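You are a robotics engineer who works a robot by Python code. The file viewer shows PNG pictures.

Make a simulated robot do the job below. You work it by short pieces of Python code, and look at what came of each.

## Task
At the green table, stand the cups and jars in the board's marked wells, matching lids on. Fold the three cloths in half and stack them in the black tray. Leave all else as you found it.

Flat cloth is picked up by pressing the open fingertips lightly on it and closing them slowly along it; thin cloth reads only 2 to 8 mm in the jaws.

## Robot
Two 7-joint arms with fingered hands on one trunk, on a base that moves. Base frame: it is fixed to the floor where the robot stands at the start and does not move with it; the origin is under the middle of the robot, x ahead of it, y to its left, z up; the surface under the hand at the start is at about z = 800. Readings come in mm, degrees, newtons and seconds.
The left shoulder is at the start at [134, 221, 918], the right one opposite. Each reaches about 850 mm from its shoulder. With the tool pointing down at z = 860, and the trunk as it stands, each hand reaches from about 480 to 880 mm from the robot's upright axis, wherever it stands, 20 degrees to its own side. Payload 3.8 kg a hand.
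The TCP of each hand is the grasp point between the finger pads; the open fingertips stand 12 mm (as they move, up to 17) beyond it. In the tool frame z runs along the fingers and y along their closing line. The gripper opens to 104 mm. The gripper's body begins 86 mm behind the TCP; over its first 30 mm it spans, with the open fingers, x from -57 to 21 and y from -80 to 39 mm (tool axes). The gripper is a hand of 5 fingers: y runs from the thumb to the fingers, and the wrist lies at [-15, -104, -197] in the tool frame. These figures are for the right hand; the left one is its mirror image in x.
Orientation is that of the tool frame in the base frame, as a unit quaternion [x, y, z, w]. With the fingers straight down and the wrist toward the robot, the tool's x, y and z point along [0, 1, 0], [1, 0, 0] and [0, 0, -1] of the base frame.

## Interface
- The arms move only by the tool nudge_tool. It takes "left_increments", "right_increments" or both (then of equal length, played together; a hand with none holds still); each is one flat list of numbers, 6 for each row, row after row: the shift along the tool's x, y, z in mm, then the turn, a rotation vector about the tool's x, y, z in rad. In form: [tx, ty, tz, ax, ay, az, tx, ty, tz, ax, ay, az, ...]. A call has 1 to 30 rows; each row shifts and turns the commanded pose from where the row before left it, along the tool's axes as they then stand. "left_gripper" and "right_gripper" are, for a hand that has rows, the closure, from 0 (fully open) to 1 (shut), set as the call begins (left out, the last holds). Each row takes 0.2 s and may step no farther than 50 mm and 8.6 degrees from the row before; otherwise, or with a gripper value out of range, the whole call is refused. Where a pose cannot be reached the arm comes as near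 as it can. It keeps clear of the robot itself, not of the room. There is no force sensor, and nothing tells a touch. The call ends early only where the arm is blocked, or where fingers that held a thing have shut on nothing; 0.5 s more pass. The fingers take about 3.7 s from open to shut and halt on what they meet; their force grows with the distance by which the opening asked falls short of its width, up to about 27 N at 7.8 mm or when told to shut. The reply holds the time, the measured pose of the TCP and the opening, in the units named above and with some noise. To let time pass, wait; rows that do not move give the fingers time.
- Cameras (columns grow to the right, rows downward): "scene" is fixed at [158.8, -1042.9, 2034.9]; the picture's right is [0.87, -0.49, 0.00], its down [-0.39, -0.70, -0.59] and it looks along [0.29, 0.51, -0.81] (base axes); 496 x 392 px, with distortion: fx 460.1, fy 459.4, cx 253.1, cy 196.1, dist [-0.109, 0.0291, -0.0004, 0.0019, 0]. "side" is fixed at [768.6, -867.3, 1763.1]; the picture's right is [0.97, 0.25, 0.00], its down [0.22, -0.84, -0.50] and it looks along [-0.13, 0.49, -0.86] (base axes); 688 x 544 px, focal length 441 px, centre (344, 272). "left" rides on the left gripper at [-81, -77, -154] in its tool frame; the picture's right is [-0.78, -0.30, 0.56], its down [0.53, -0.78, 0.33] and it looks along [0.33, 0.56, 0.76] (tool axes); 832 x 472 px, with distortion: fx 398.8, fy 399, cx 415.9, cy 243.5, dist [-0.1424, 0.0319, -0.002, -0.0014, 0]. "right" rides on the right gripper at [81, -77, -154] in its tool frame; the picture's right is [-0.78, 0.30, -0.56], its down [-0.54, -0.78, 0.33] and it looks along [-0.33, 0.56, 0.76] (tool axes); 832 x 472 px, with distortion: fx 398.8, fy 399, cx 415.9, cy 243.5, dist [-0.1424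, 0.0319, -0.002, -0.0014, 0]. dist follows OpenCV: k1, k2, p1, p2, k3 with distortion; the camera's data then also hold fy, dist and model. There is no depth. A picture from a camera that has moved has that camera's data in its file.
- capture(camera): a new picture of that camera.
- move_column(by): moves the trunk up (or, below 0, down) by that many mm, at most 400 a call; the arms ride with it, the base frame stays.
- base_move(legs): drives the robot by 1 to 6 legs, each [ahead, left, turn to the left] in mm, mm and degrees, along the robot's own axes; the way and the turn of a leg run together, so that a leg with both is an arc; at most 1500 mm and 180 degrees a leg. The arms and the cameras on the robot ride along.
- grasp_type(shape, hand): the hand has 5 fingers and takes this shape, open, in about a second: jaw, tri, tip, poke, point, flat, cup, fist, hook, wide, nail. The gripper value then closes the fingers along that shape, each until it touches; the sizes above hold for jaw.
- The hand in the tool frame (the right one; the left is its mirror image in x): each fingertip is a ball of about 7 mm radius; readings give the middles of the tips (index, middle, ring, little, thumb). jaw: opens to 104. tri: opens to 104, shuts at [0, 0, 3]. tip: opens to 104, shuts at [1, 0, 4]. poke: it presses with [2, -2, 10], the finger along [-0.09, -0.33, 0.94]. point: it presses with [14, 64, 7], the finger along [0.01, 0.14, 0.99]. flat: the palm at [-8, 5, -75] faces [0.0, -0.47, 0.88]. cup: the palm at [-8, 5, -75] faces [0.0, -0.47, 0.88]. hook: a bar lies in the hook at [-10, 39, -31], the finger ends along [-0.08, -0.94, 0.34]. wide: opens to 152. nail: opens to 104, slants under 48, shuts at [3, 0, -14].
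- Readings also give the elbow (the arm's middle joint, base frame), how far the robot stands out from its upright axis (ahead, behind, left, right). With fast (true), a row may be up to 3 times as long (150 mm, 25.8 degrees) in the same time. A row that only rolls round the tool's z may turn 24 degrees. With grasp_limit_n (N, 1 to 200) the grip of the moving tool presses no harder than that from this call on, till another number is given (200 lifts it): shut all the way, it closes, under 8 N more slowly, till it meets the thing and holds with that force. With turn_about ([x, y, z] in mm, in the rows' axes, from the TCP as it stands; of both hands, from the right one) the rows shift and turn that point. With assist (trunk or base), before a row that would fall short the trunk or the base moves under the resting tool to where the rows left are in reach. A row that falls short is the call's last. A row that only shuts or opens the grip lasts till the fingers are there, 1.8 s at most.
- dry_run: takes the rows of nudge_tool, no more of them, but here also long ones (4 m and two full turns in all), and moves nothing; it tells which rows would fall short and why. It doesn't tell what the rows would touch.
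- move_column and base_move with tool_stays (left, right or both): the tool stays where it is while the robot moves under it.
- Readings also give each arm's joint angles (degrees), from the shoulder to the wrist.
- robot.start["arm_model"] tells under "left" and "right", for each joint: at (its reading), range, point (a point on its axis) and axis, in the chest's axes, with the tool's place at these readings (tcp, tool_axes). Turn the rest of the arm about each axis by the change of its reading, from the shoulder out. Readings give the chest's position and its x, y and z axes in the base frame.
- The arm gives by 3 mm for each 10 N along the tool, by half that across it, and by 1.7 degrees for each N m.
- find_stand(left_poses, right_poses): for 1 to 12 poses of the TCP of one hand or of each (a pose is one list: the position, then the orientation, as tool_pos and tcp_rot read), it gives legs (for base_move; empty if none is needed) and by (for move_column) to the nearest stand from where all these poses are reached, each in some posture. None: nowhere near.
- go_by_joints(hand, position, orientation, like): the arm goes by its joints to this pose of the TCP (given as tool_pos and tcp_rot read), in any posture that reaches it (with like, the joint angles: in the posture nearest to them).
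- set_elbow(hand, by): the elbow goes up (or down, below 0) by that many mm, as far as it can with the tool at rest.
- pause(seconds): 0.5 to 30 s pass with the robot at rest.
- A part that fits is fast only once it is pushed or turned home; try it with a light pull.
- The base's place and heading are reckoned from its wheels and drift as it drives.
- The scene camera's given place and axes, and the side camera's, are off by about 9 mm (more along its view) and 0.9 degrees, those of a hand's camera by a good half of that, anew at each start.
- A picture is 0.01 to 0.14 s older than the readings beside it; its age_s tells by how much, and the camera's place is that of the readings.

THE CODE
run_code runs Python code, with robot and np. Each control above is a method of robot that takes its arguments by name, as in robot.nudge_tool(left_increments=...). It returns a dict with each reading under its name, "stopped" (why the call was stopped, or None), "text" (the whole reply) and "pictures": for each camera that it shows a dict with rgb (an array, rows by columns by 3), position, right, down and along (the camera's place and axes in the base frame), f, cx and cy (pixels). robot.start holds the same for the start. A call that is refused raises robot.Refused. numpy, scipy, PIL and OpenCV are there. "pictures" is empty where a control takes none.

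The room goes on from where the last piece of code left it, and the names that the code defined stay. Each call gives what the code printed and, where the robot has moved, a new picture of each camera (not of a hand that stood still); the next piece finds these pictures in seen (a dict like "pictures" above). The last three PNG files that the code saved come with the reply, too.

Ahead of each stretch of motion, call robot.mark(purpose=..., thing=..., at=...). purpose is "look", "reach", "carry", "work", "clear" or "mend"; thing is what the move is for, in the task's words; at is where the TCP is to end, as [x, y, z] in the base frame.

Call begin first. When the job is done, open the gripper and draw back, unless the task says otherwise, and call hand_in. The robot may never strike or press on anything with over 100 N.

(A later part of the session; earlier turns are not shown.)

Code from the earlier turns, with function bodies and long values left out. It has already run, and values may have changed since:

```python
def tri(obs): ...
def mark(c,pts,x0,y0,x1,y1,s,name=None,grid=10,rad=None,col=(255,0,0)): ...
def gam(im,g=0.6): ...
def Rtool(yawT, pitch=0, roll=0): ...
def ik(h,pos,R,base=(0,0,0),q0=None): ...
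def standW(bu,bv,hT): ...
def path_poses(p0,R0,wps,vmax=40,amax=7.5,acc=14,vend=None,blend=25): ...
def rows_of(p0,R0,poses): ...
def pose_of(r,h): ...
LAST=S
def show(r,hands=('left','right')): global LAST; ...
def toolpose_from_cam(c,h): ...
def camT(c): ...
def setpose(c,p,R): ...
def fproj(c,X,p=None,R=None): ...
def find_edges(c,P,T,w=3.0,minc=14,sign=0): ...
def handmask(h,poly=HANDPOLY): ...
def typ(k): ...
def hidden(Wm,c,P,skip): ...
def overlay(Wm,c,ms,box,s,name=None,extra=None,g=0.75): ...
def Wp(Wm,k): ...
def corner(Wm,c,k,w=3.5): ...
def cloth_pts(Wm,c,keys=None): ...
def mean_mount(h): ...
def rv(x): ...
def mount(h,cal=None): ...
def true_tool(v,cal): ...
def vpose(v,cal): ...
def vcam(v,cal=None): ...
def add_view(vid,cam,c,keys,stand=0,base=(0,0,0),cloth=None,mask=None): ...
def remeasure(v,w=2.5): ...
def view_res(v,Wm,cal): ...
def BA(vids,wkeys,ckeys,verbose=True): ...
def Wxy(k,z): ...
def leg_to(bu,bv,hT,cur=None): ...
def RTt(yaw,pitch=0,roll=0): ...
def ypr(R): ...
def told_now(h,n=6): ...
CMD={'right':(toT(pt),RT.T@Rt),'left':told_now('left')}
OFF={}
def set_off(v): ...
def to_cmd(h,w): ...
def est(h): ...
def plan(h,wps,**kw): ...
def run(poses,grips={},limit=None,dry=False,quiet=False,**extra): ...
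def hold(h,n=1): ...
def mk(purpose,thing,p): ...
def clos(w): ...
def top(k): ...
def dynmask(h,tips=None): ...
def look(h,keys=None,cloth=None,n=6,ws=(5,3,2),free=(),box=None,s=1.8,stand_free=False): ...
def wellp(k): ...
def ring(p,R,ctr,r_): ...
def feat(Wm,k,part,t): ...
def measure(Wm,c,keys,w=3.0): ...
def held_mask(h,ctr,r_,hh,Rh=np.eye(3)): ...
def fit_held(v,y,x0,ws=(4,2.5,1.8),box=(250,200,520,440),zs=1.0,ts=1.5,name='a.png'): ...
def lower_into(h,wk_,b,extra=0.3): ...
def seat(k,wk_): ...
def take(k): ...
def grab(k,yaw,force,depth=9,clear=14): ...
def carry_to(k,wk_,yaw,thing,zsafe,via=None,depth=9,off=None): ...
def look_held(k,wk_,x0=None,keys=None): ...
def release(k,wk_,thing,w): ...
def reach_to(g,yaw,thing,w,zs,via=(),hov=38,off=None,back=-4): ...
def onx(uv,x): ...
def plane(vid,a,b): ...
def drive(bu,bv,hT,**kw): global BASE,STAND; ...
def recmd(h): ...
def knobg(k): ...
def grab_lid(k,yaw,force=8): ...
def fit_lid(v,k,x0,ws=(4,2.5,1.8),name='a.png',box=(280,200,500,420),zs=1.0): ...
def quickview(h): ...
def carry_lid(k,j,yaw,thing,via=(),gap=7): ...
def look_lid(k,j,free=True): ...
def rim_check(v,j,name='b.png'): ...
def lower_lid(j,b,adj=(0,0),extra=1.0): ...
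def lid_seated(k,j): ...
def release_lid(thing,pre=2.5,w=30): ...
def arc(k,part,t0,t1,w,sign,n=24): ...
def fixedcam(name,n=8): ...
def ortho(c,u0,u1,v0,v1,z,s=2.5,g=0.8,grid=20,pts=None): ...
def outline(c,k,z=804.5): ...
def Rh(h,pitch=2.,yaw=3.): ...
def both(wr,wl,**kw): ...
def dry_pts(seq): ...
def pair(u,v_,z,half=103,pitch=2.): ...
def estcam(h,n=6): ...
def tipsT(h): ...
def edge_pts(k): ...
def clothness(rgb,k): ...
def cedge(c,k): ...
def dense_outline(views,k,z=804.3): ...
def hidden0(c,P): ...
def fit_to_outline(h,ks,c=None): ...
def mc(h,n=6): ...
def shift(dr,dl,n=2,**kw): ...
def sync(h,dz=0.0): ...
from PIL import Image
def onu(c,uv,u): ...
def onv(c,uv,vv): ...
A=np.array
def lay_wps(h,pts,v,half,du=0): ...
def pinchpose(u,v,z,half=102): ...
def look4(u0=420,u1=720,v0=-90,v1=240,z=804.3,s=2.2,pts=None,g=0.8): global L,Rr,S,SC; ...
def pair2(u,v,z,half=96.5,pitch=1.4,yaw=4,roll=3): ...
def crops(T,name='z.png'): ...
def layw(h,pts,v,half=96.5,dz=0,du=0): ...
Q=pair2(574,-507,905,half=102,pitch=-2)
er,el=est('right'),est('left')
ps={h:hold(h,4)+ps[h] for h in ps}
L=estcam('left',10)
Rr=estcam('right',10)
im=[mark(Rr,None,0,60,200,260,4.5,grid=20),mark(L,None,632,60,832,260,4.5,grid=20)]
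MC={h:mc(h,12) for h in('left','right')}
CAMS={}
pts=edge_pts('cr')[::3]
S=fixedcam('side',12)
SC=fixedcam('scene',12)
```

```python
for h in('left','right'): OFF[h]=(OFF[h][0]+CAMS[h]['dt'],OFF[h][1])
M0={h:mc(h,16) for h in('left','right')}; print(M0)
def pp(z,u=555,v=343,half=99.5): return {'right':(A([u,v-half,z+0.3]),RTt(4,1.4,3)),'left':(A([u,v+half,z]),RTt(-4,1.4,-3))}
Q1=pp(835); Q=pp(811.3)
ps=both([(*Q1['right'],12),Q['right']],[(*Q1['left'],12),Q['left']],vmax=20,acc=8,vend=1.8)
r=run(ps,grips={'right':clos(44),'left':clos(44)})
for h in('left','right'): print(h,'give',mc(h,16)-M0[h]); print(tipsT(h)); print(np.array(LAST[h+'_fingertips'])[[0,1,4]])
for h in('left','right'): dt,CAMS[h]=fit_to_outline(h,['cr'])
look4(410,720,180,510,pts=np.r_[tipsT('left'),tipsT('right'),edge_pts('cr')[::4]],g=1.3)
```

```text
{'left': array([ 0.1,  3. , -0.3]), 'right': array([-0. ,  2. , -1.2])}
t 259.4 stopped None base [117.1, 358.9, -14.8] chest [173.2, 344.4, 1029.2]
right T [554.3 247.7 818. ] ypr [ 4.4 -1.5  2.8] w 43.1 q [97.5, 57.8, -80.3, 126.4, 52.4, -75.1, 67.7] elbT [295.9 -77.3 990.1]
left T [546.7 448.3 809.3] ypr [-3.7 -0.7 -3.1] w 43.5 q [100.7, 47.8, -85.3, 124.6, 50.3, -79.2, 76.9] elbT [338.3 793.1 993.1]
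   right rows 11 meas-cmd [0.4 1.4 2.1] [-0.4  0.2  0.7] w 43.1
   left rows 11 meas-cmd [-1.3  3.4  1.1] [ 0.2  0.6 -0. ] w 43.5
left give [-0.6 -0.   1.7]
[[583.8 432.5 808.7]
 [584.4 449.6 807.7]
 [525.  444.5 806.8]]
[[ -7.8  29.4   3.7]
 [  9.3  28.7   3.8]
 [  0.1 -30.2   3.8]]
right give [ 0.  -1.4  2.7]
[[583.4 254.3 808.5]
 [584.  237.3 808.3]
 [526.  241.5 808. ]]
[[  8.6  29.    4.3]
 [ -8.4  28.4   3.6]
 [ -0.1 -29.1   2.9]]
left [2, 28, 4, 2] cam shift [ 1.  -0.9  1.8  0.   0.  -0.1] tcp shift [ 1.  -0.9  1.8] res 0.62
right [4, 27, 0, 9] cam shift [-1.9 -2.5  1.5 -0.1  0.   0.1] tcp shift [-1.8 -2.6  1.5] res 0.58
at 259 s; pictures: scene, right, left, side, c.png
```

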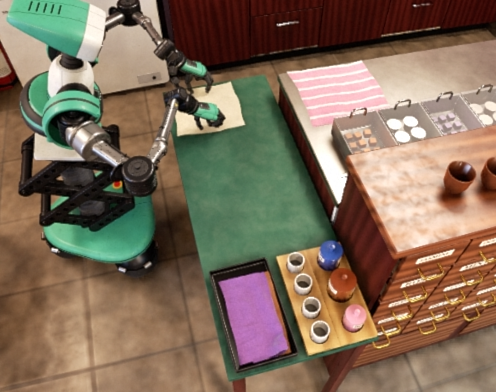

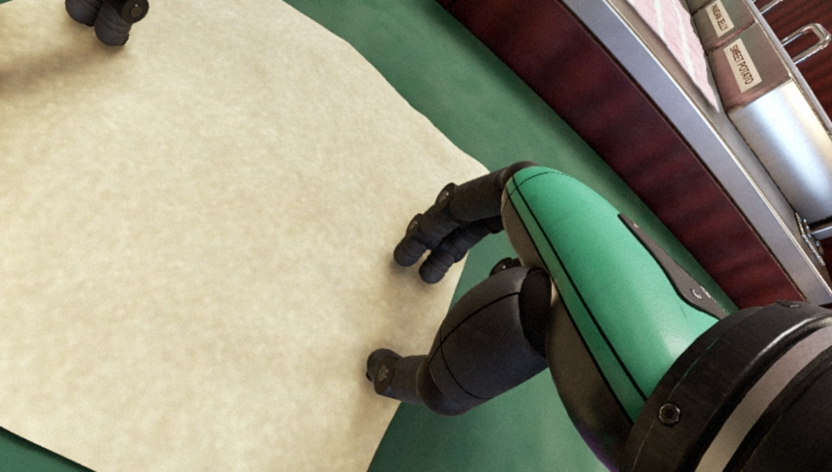

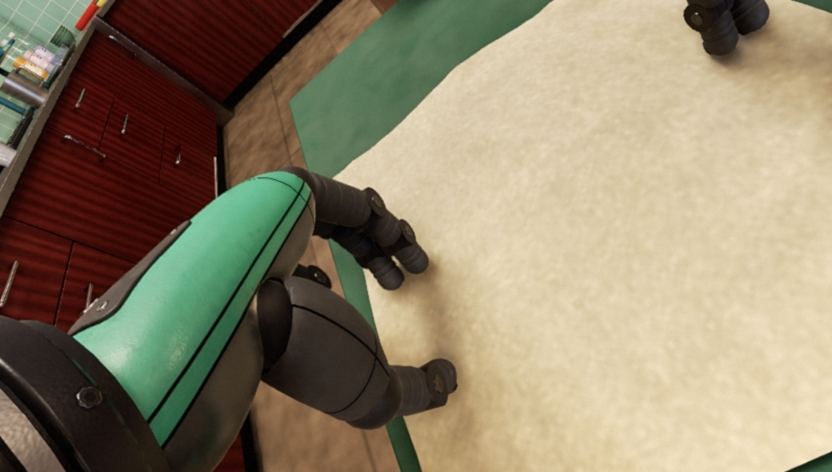

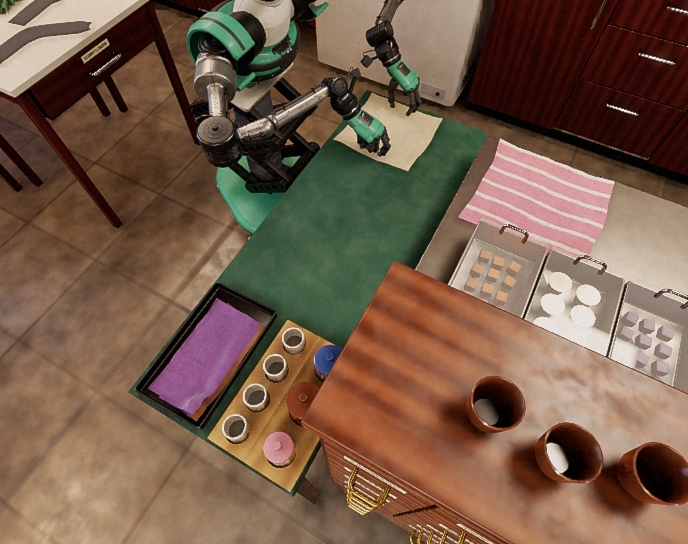

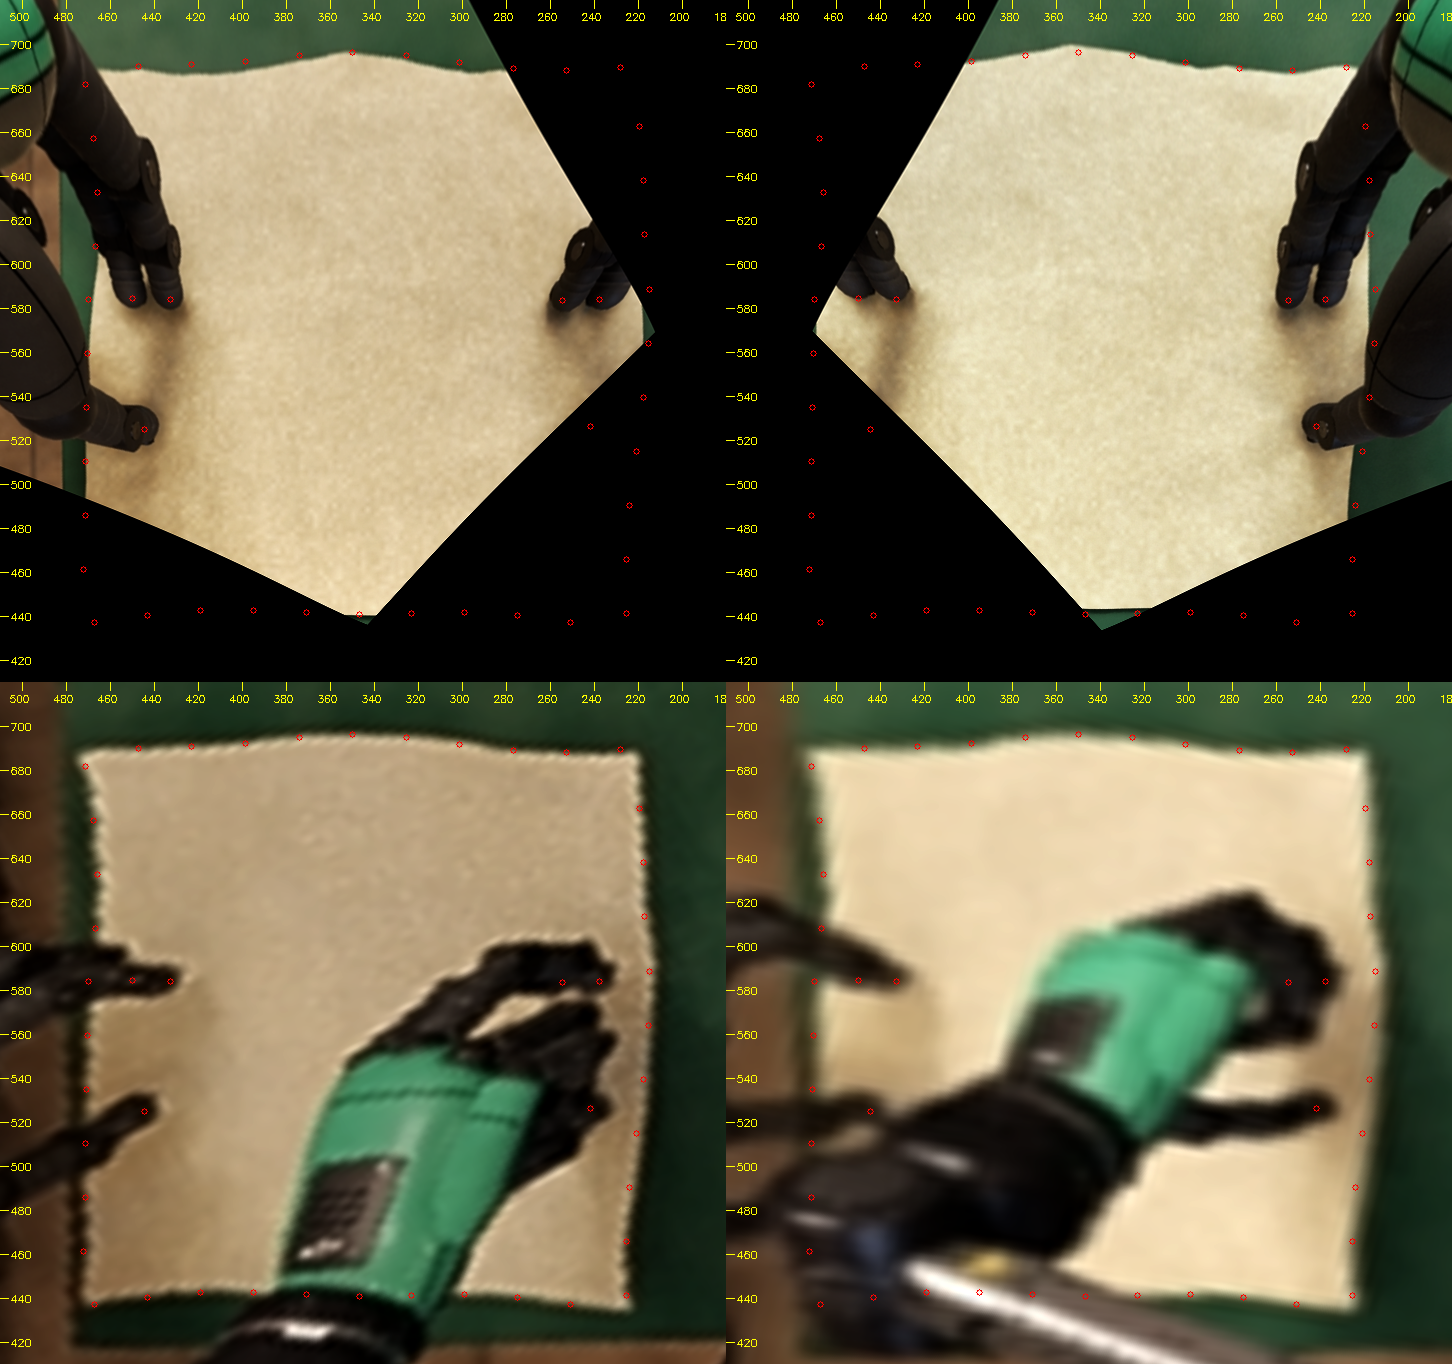

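```python
mk('work','cream cloth: pinch its middle line',Q['right'][0])
Rl2=to_cmd('left',(Q['left'][0],RTt(-4,1.0,-3)))[1]
ps={'right':[(CMD['right'][0]+[0,0,-0.12*i],CMD['right'][1]) for i in range(8)],'left':[(CMD['left'][0]+[0,0,-1.0-0.12*i],Rl2) for i in range(8)]}
r=run(ps,grips={'right':clos(20),'left':clos(20)},limit=7)
for h in('left','right'): print(h,'give',mc(h,16)-M0[h]); print(tipsT(h))
look4(410,720,180,510,pts=np.r_[tipsT('left'),tipsT('right'),edge_pts('cr')[::4]],g=1.5)
```

```text
t 261.6 stopped None base [117.2, 358.9, -14.8] chest [173.6, 344.3, 1029.1]
right T [554.6 248.2 817.1] ypr [ 4.4 -1.5  2.8] w 18.3 q [97.4, 57.7, -80.3, 126.4, 52.4, -75.1, 67.6] elbT [296.8 -77.2 989.9]
left T [547.5 448.  807.8] ypr [-3.1 -0.9 -2.6] w 17.4 q [100.7, 47.3, -85.6, 124.5, 49.6, -79.9, 77.5] elbT [340.7 791.5 992.9]
   right rows 8 meas-cmd [0.7 1.8 2. ] [-0.4  0.2  0.7] w 18.3
   left rows 8 meas-cmd [-0.5  3.2  1.5] [ 0.6 -0.   0.6] w 17.4
left give [-0.2 -0.4  2.1]
[[567.2 433.1 807.7]
 [568.8 450.5 806.4]
 [542.  443.1 808.3]]
right give [ 0.1 -1.   2.6]
[[568.3 252.8 808.8]
 [571.6 236.5 807.7]
 [542.8 243.1 808.3]]
at 262 s; pictures: scene, right, left, side, c.png
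```

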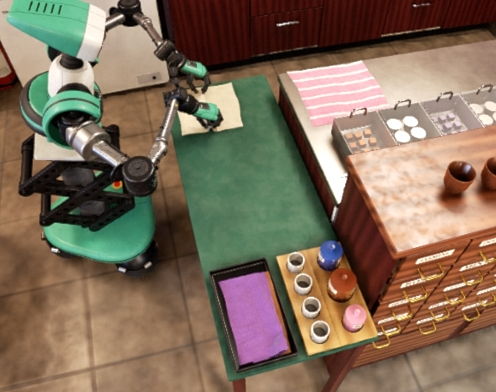

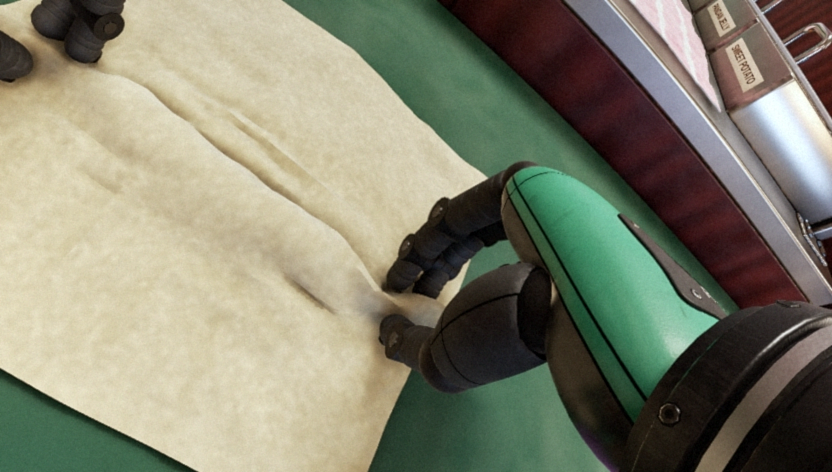

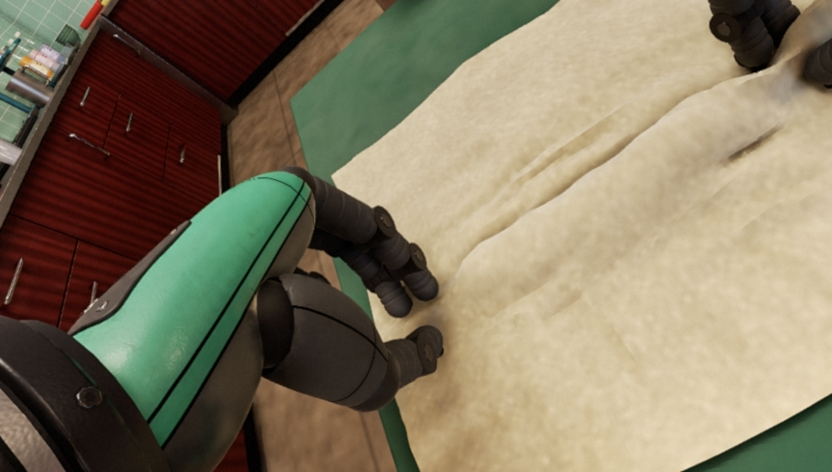

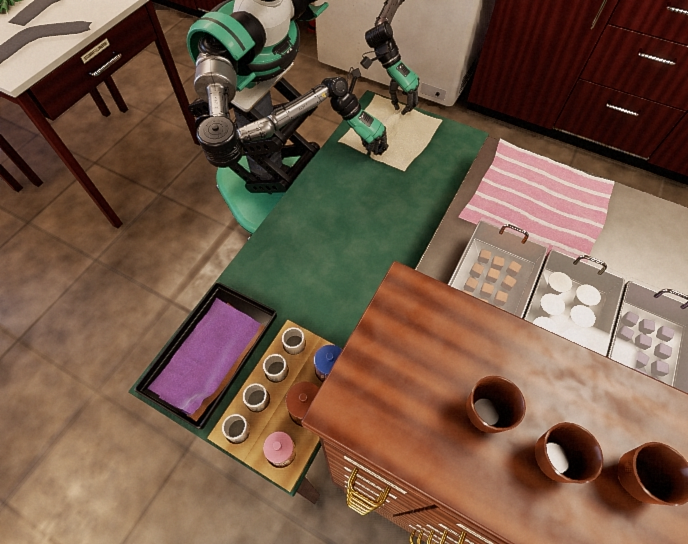

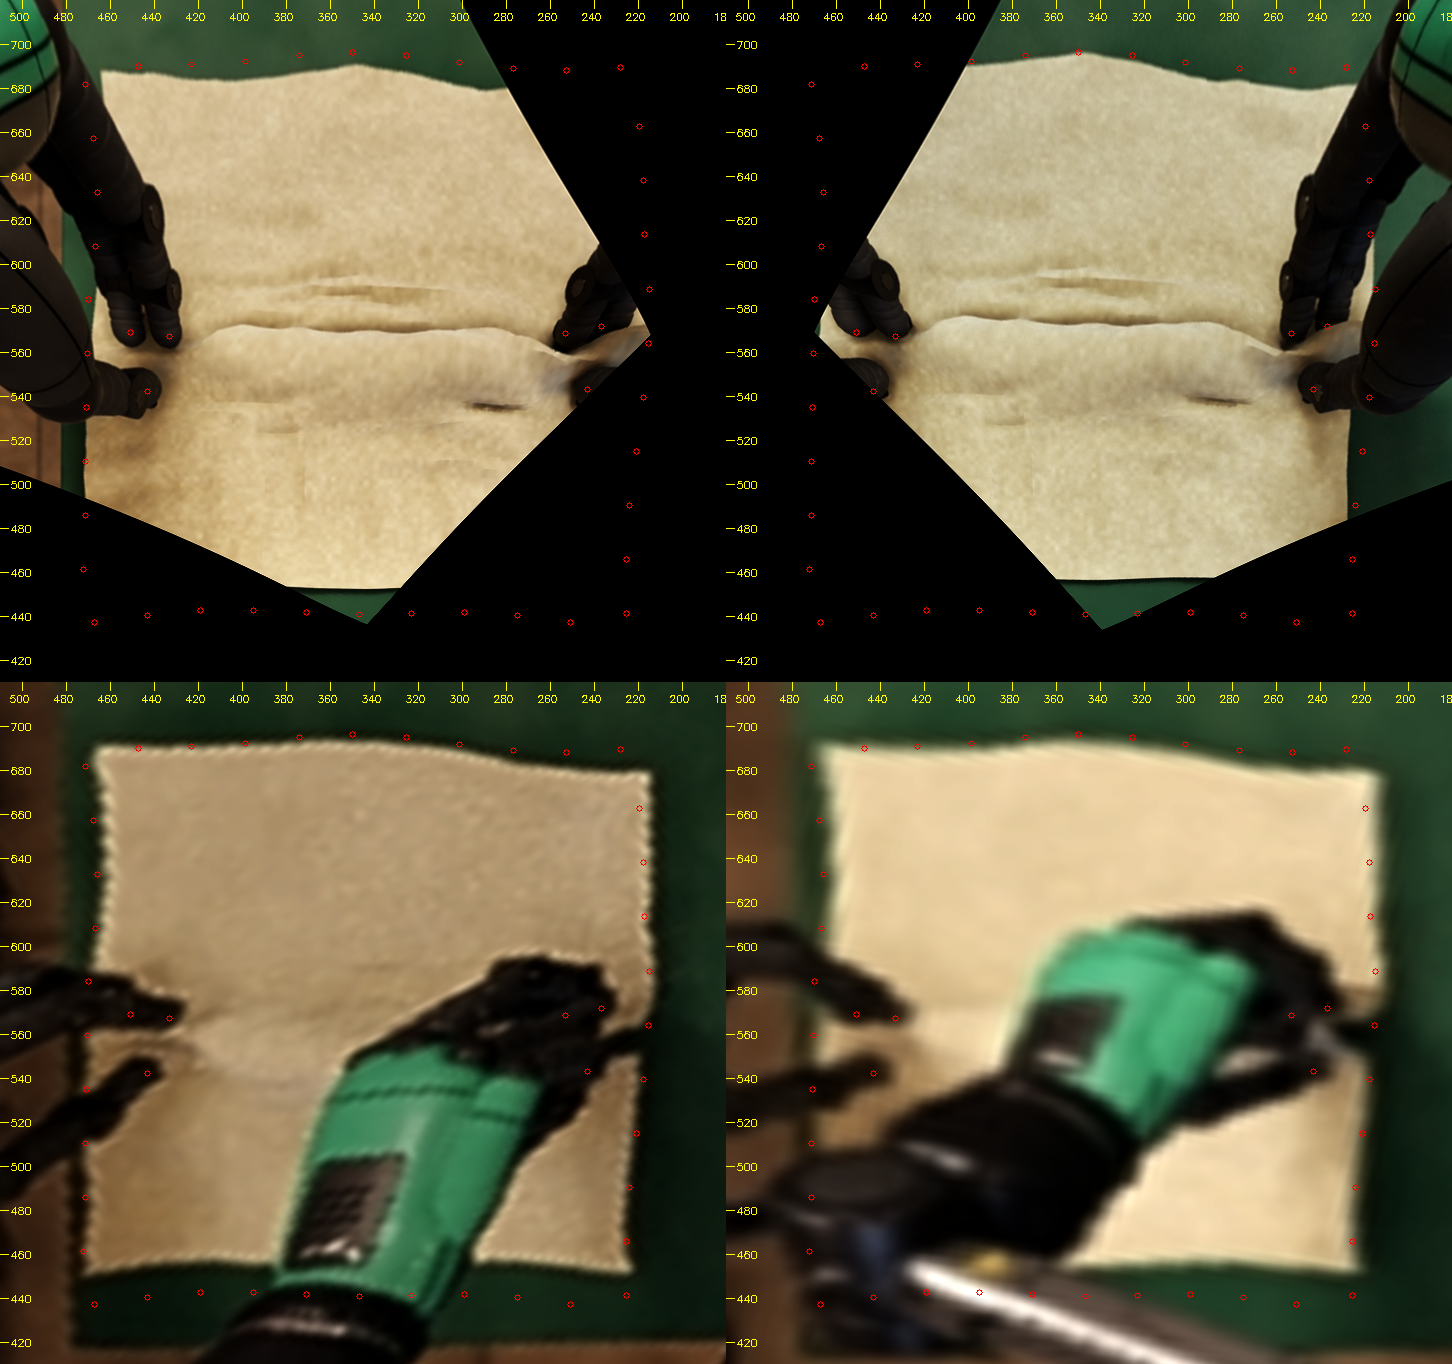

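```python
im=[mark(L,None,330,200,530,400,4.5,grid=20),mark(Rr,None,0,0,200,200,4.5,grid=20)]
Image.fromarray(gam(np.hstack(im),1.4)).save('b.png')
im=[mark(Rr,None,300,200,500,400,4.5,grid=20),mark(L,None,632,0,832,200,4.5,grid=20)]
Image.fromarray(gam(np.hstack(im),1.4)).save('a.png')
```

```text
at 262 s; pictures: b.png, a.png
```

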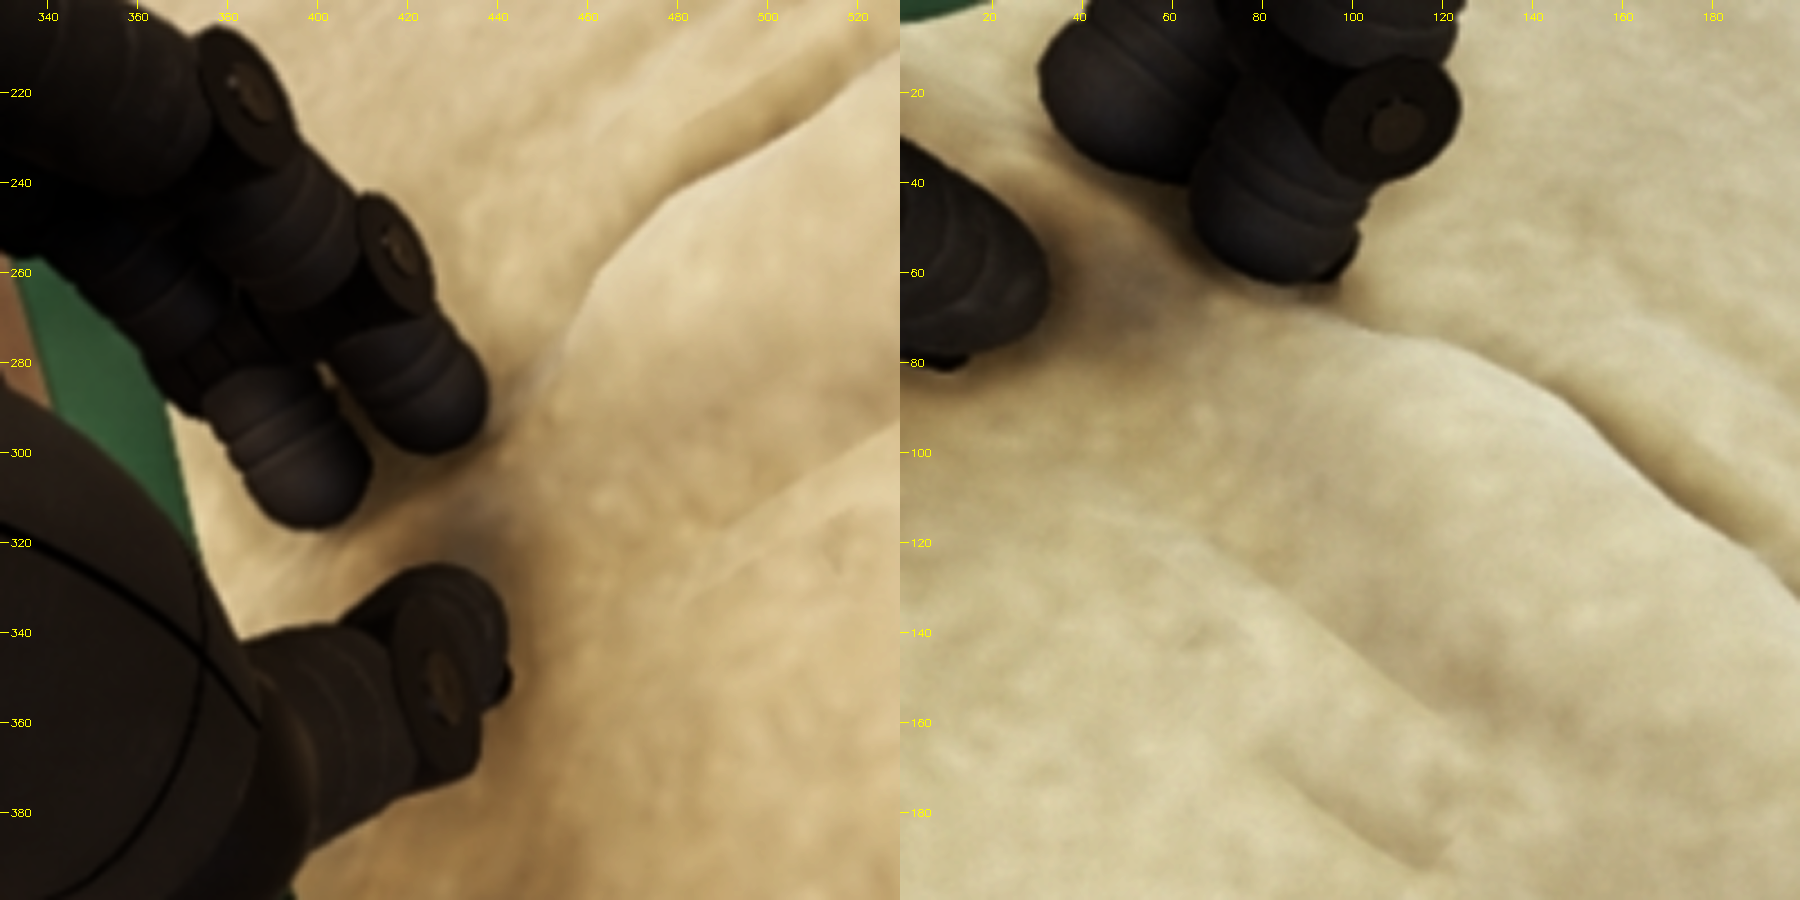

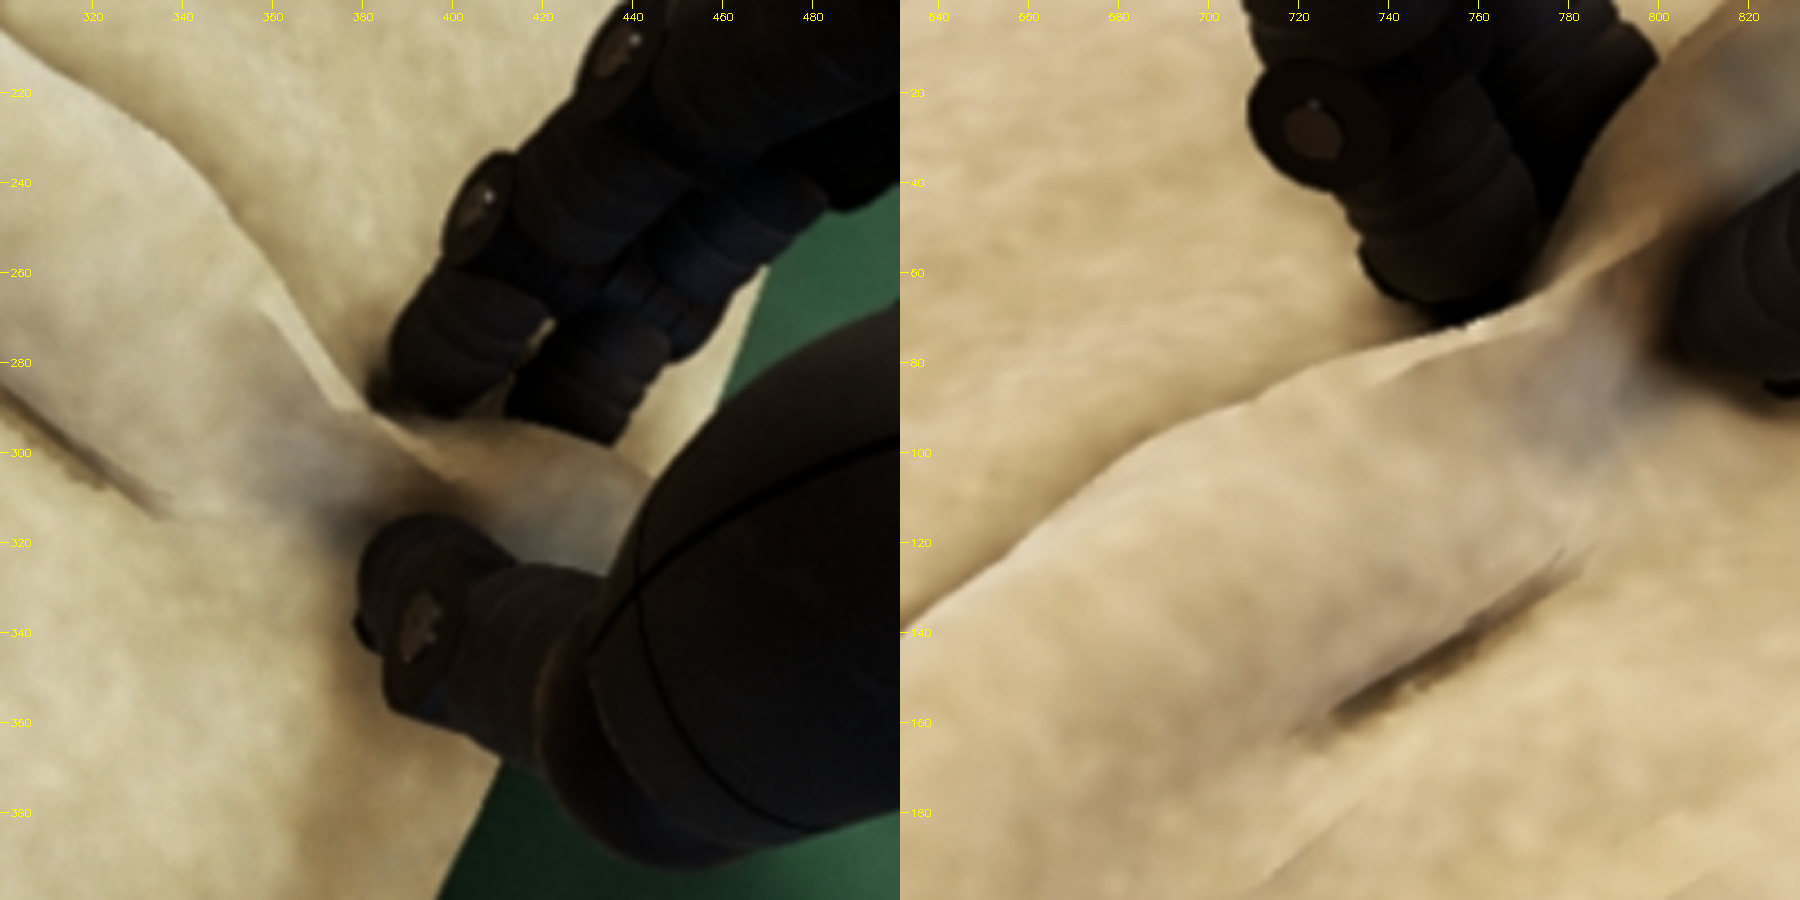

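```python
pl,Rl_=CMD['left']; pr,Rr_=CMD['right']
ps={'right':[(pr+[0,0,-0.15*min(i,4)],Rr_) for i in range(7)],'left':[(pl+A(d,float),Rl_) for d in([0,0,4],[1,0,10],[3,0,16],[5,0,20],[6,0,22],[6,0,22],[6,0,22])]}
r=run(ps,grips={'right':1.0,'left':clos(38)},limit=20)
for h in('left','right'): print(h,'give',mc(h,16)-M0[h]); print(tipsT(h))
look4(410,720,180,510,pts=np.r_[tipsT('left'),tipsT('right'),edge_pts('cr')[::4]],g=1.5)
im=[mark(Rr,None,300,200,500,400,4.5,grid=20),mark(L,None,632,0,832,200,4.5,grid=20)]
Image.fromarray(gam(np.hstack(im),1.2)).save('a.png')
```

```text
t 263.6 stopped None base [117.1, 358.9, -14.8] chest [173.6, 344.3, 1029.0]
right T [554.3 247.9 816.6] ypr [ 4.4 -1.3  2.8] w 7.3 q [97.3, 57.7, -80.3, 126.4, 52.4, -75.1, 67.6] elbT [295.8 -77.5 989. ]
left T [553.5 448.2 828.2] ypr [-3.1 -0.8 -2.6] w 39.5 q [102.3, 46.8, -83.4, 123.3, 52.8, -81.3, 75.6] elbT [342.4 788.9 999.9]
   right rows 7 meas-cmd [0.3 1.5 2.1] [-0.4  0.4  0.7] w 7.3
   left rows 7 meas-cmd [-0.5  3.3 -0.1] [0.7 0.1 0.6] w 39.5
left give [-0.  -0.1  0.6]
[[586.1 431.5 828. ]
 [588.4 449.7 826.7]
 [533.5 444.4 827.8]]
right give [-0.2 -1.3  2.6]
[[563.1 252.6 808. ]
 [564.3 236.6 809.2]
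 [549.7 244.  809.7]]
at 264 s; pictures: scene, right, left, side, c.png, a.png
```

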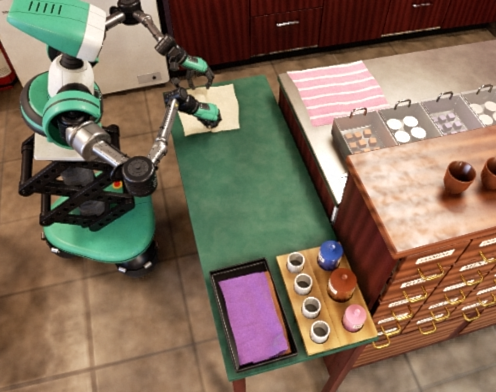

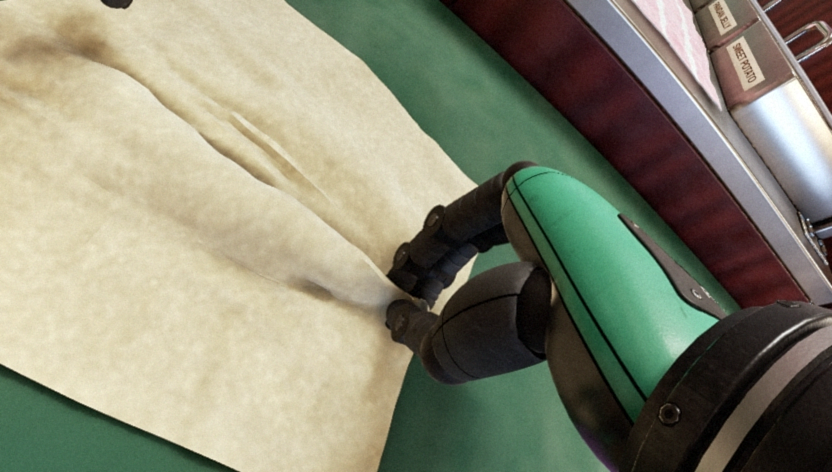

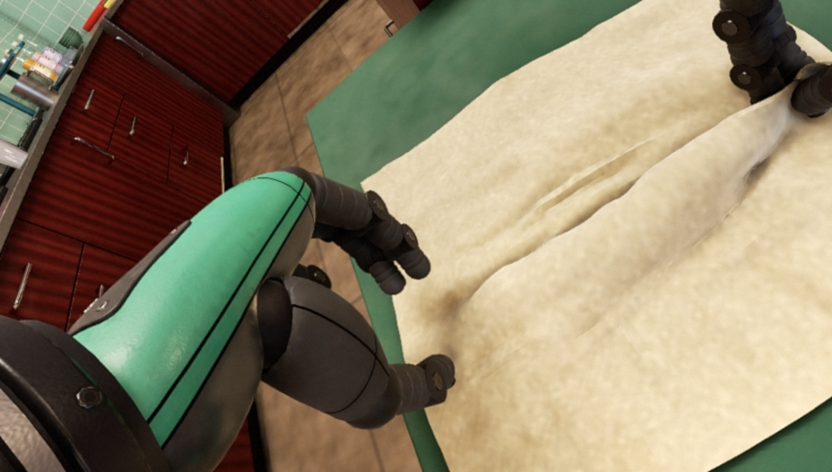

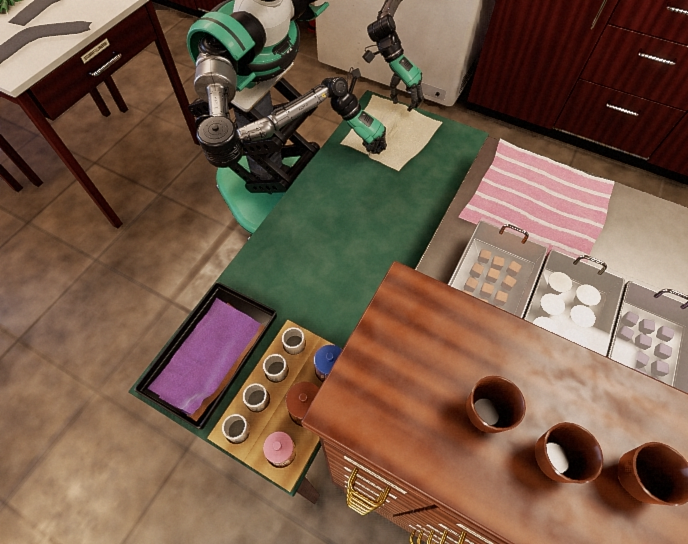

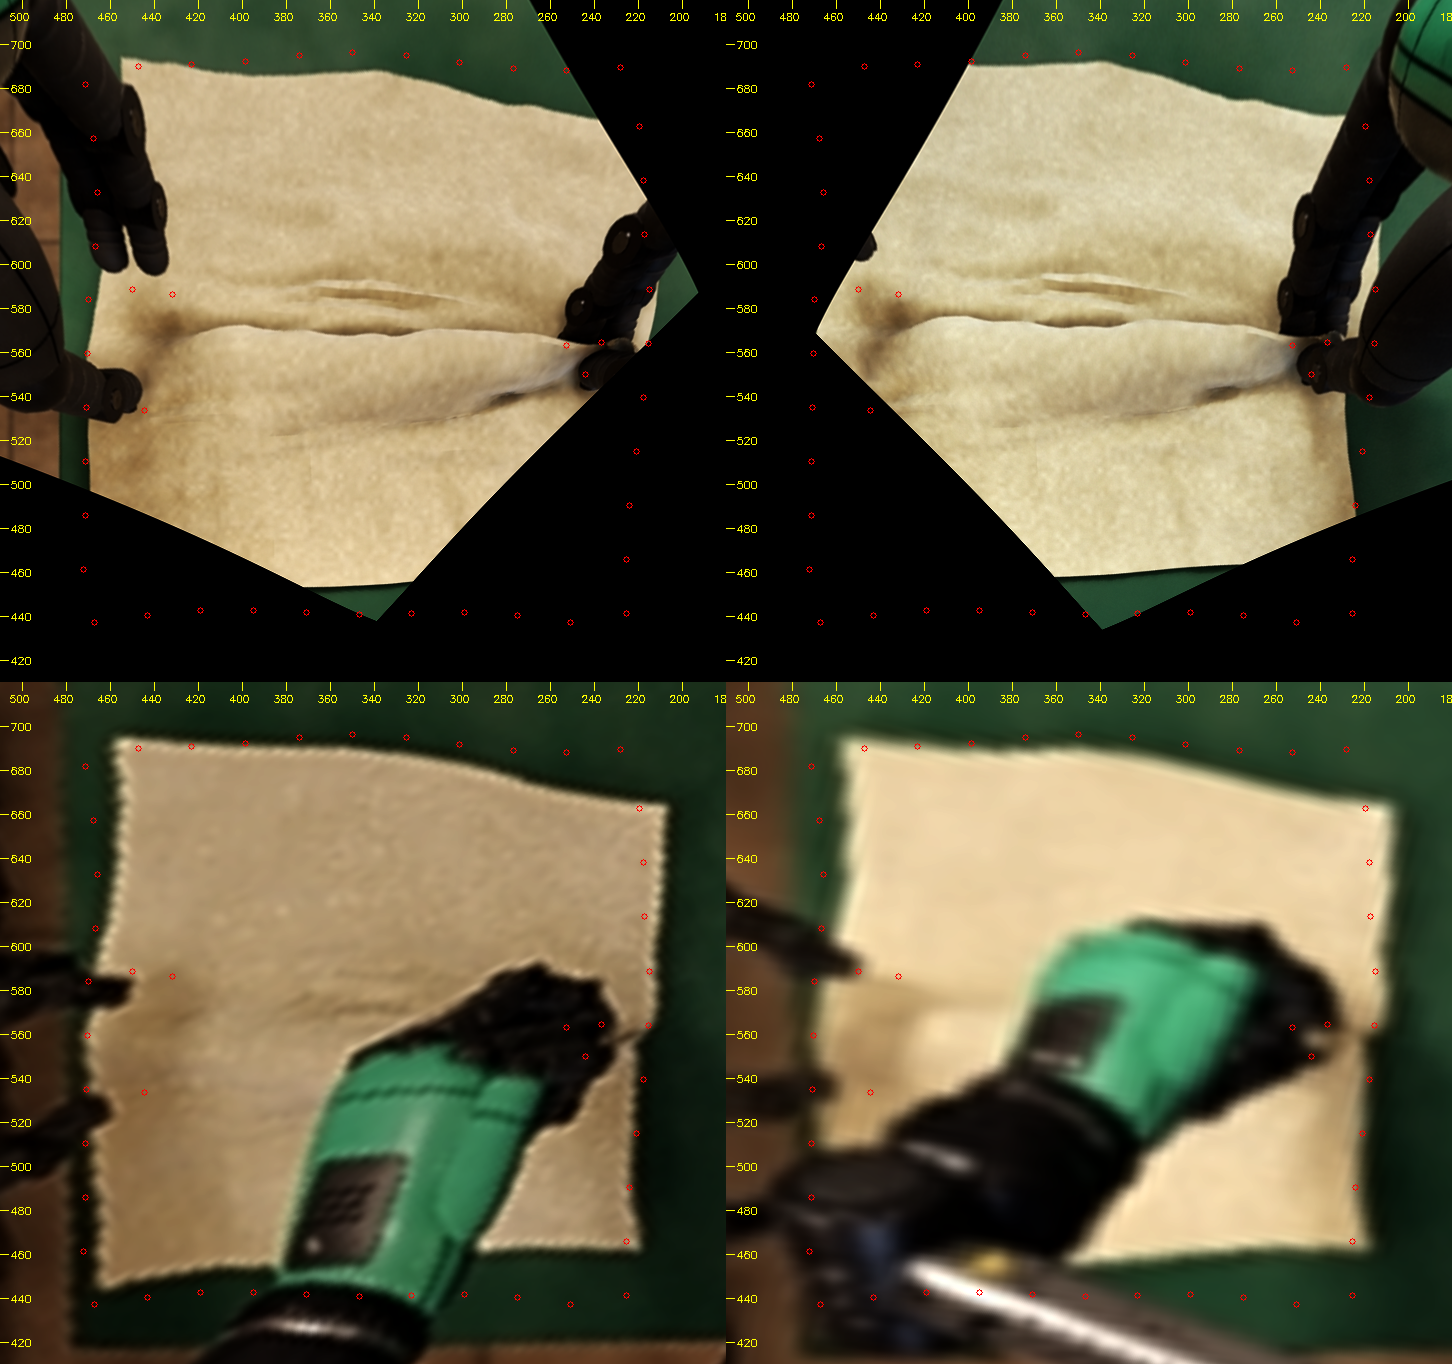

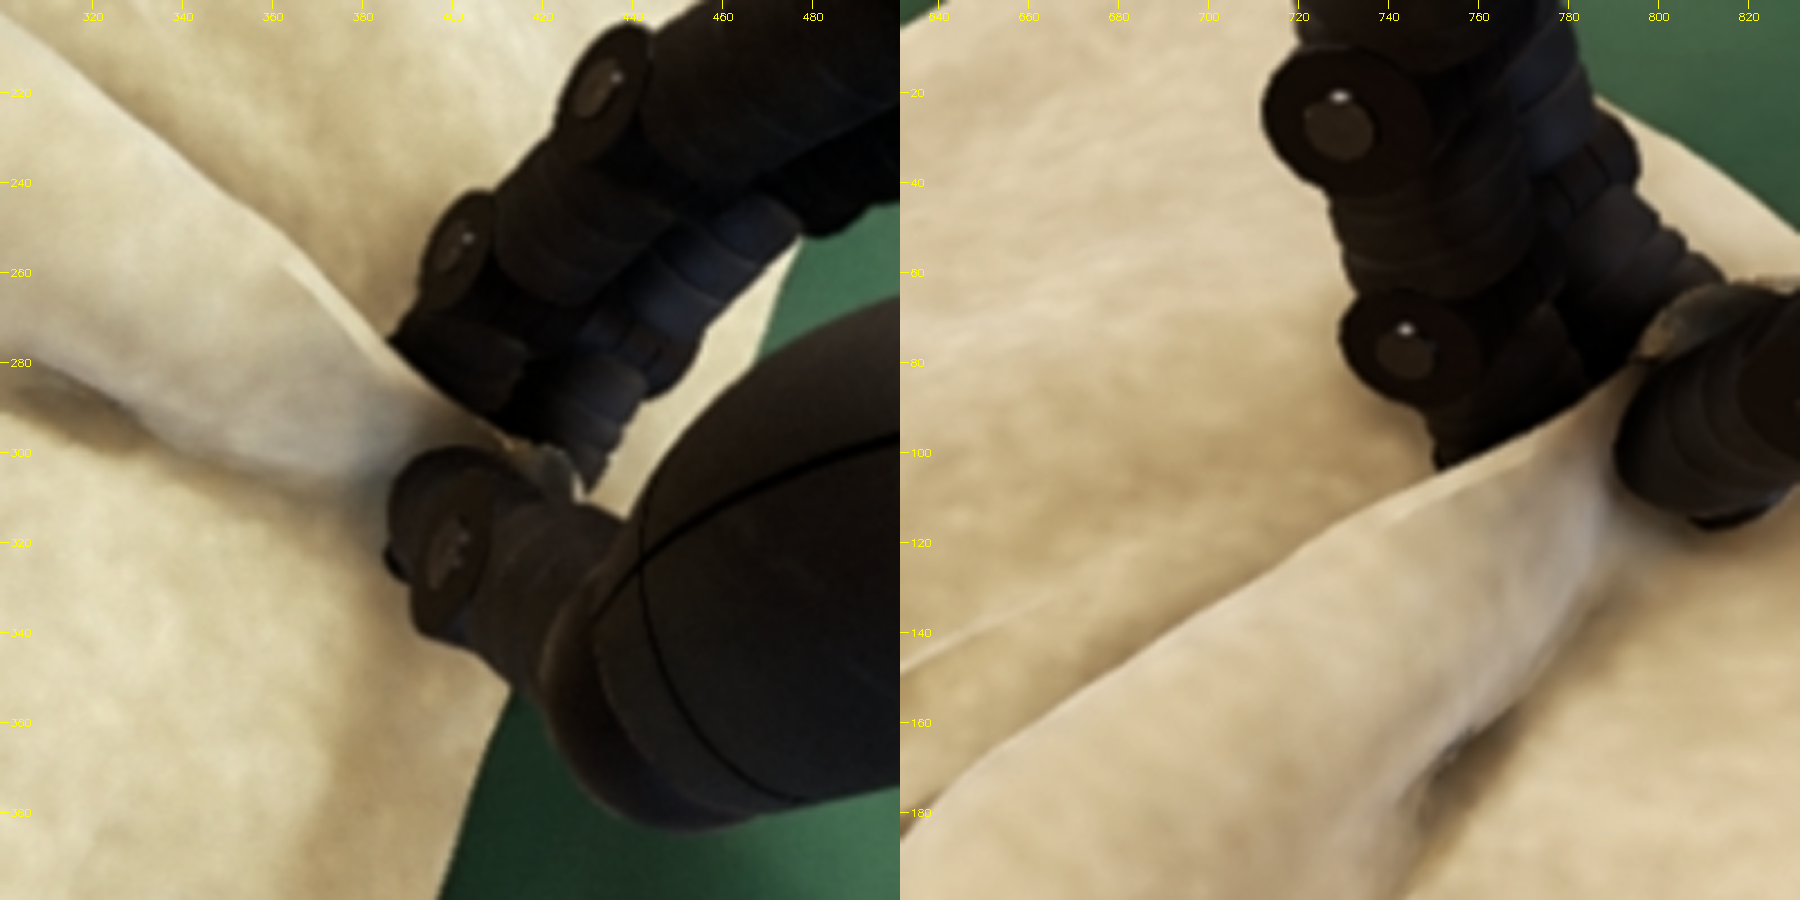

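```python
Rl_=RTt(-6,0.8,-3)
ps={'left':plan('left',[(A([561,434,820.]),Rl_,4),(A([561,434,810.0]),Rl_)],vmax=7,acc=4,vend=1.5)}
d=run(ps,dry=True)
if 'every row' in d['text']:
    r=run(ps,grips={'left':clos(43)})
    print('give',mc('left',16)-M0['left']); print(tipsT('left'),LAST['right_width'])
    L=estcam('left',6); Rr=estcam('right',6)
    Image.fromarray(np.hstack([ortho(c,410,720,180,510,804.3,s=2.2,g=1.5,pts=tipsT('left')) for c in (L,Rr)])).save('c.png')
```

```text
5 rows; [('every row is in reach', '')]
t 265.2 stopped None base [117.1, 359.0, -14.8] chest [173.2, 344.8, 1029.1]
left T [552.7 440.  808.3] ypr [-5.3 -0.6 -2.7] w 43.7 q [100.2, 45.8, -84.7, 122.5, 50.4, -79.0, 74.8] elbT [345.4 785.6 990. ]
   left rows 5 meas-cmd [-1.2  3.7  1.4] [0.6 0.  0.4] w 43.7
give [-0.8  0.2  2.4]
[[588.4 421.5 807.8]
 [589.5 440.  806.6]
 [532.4 436.9 806.4]] 6.6
at 265 s; pictures: scene, left, side, c.png
```

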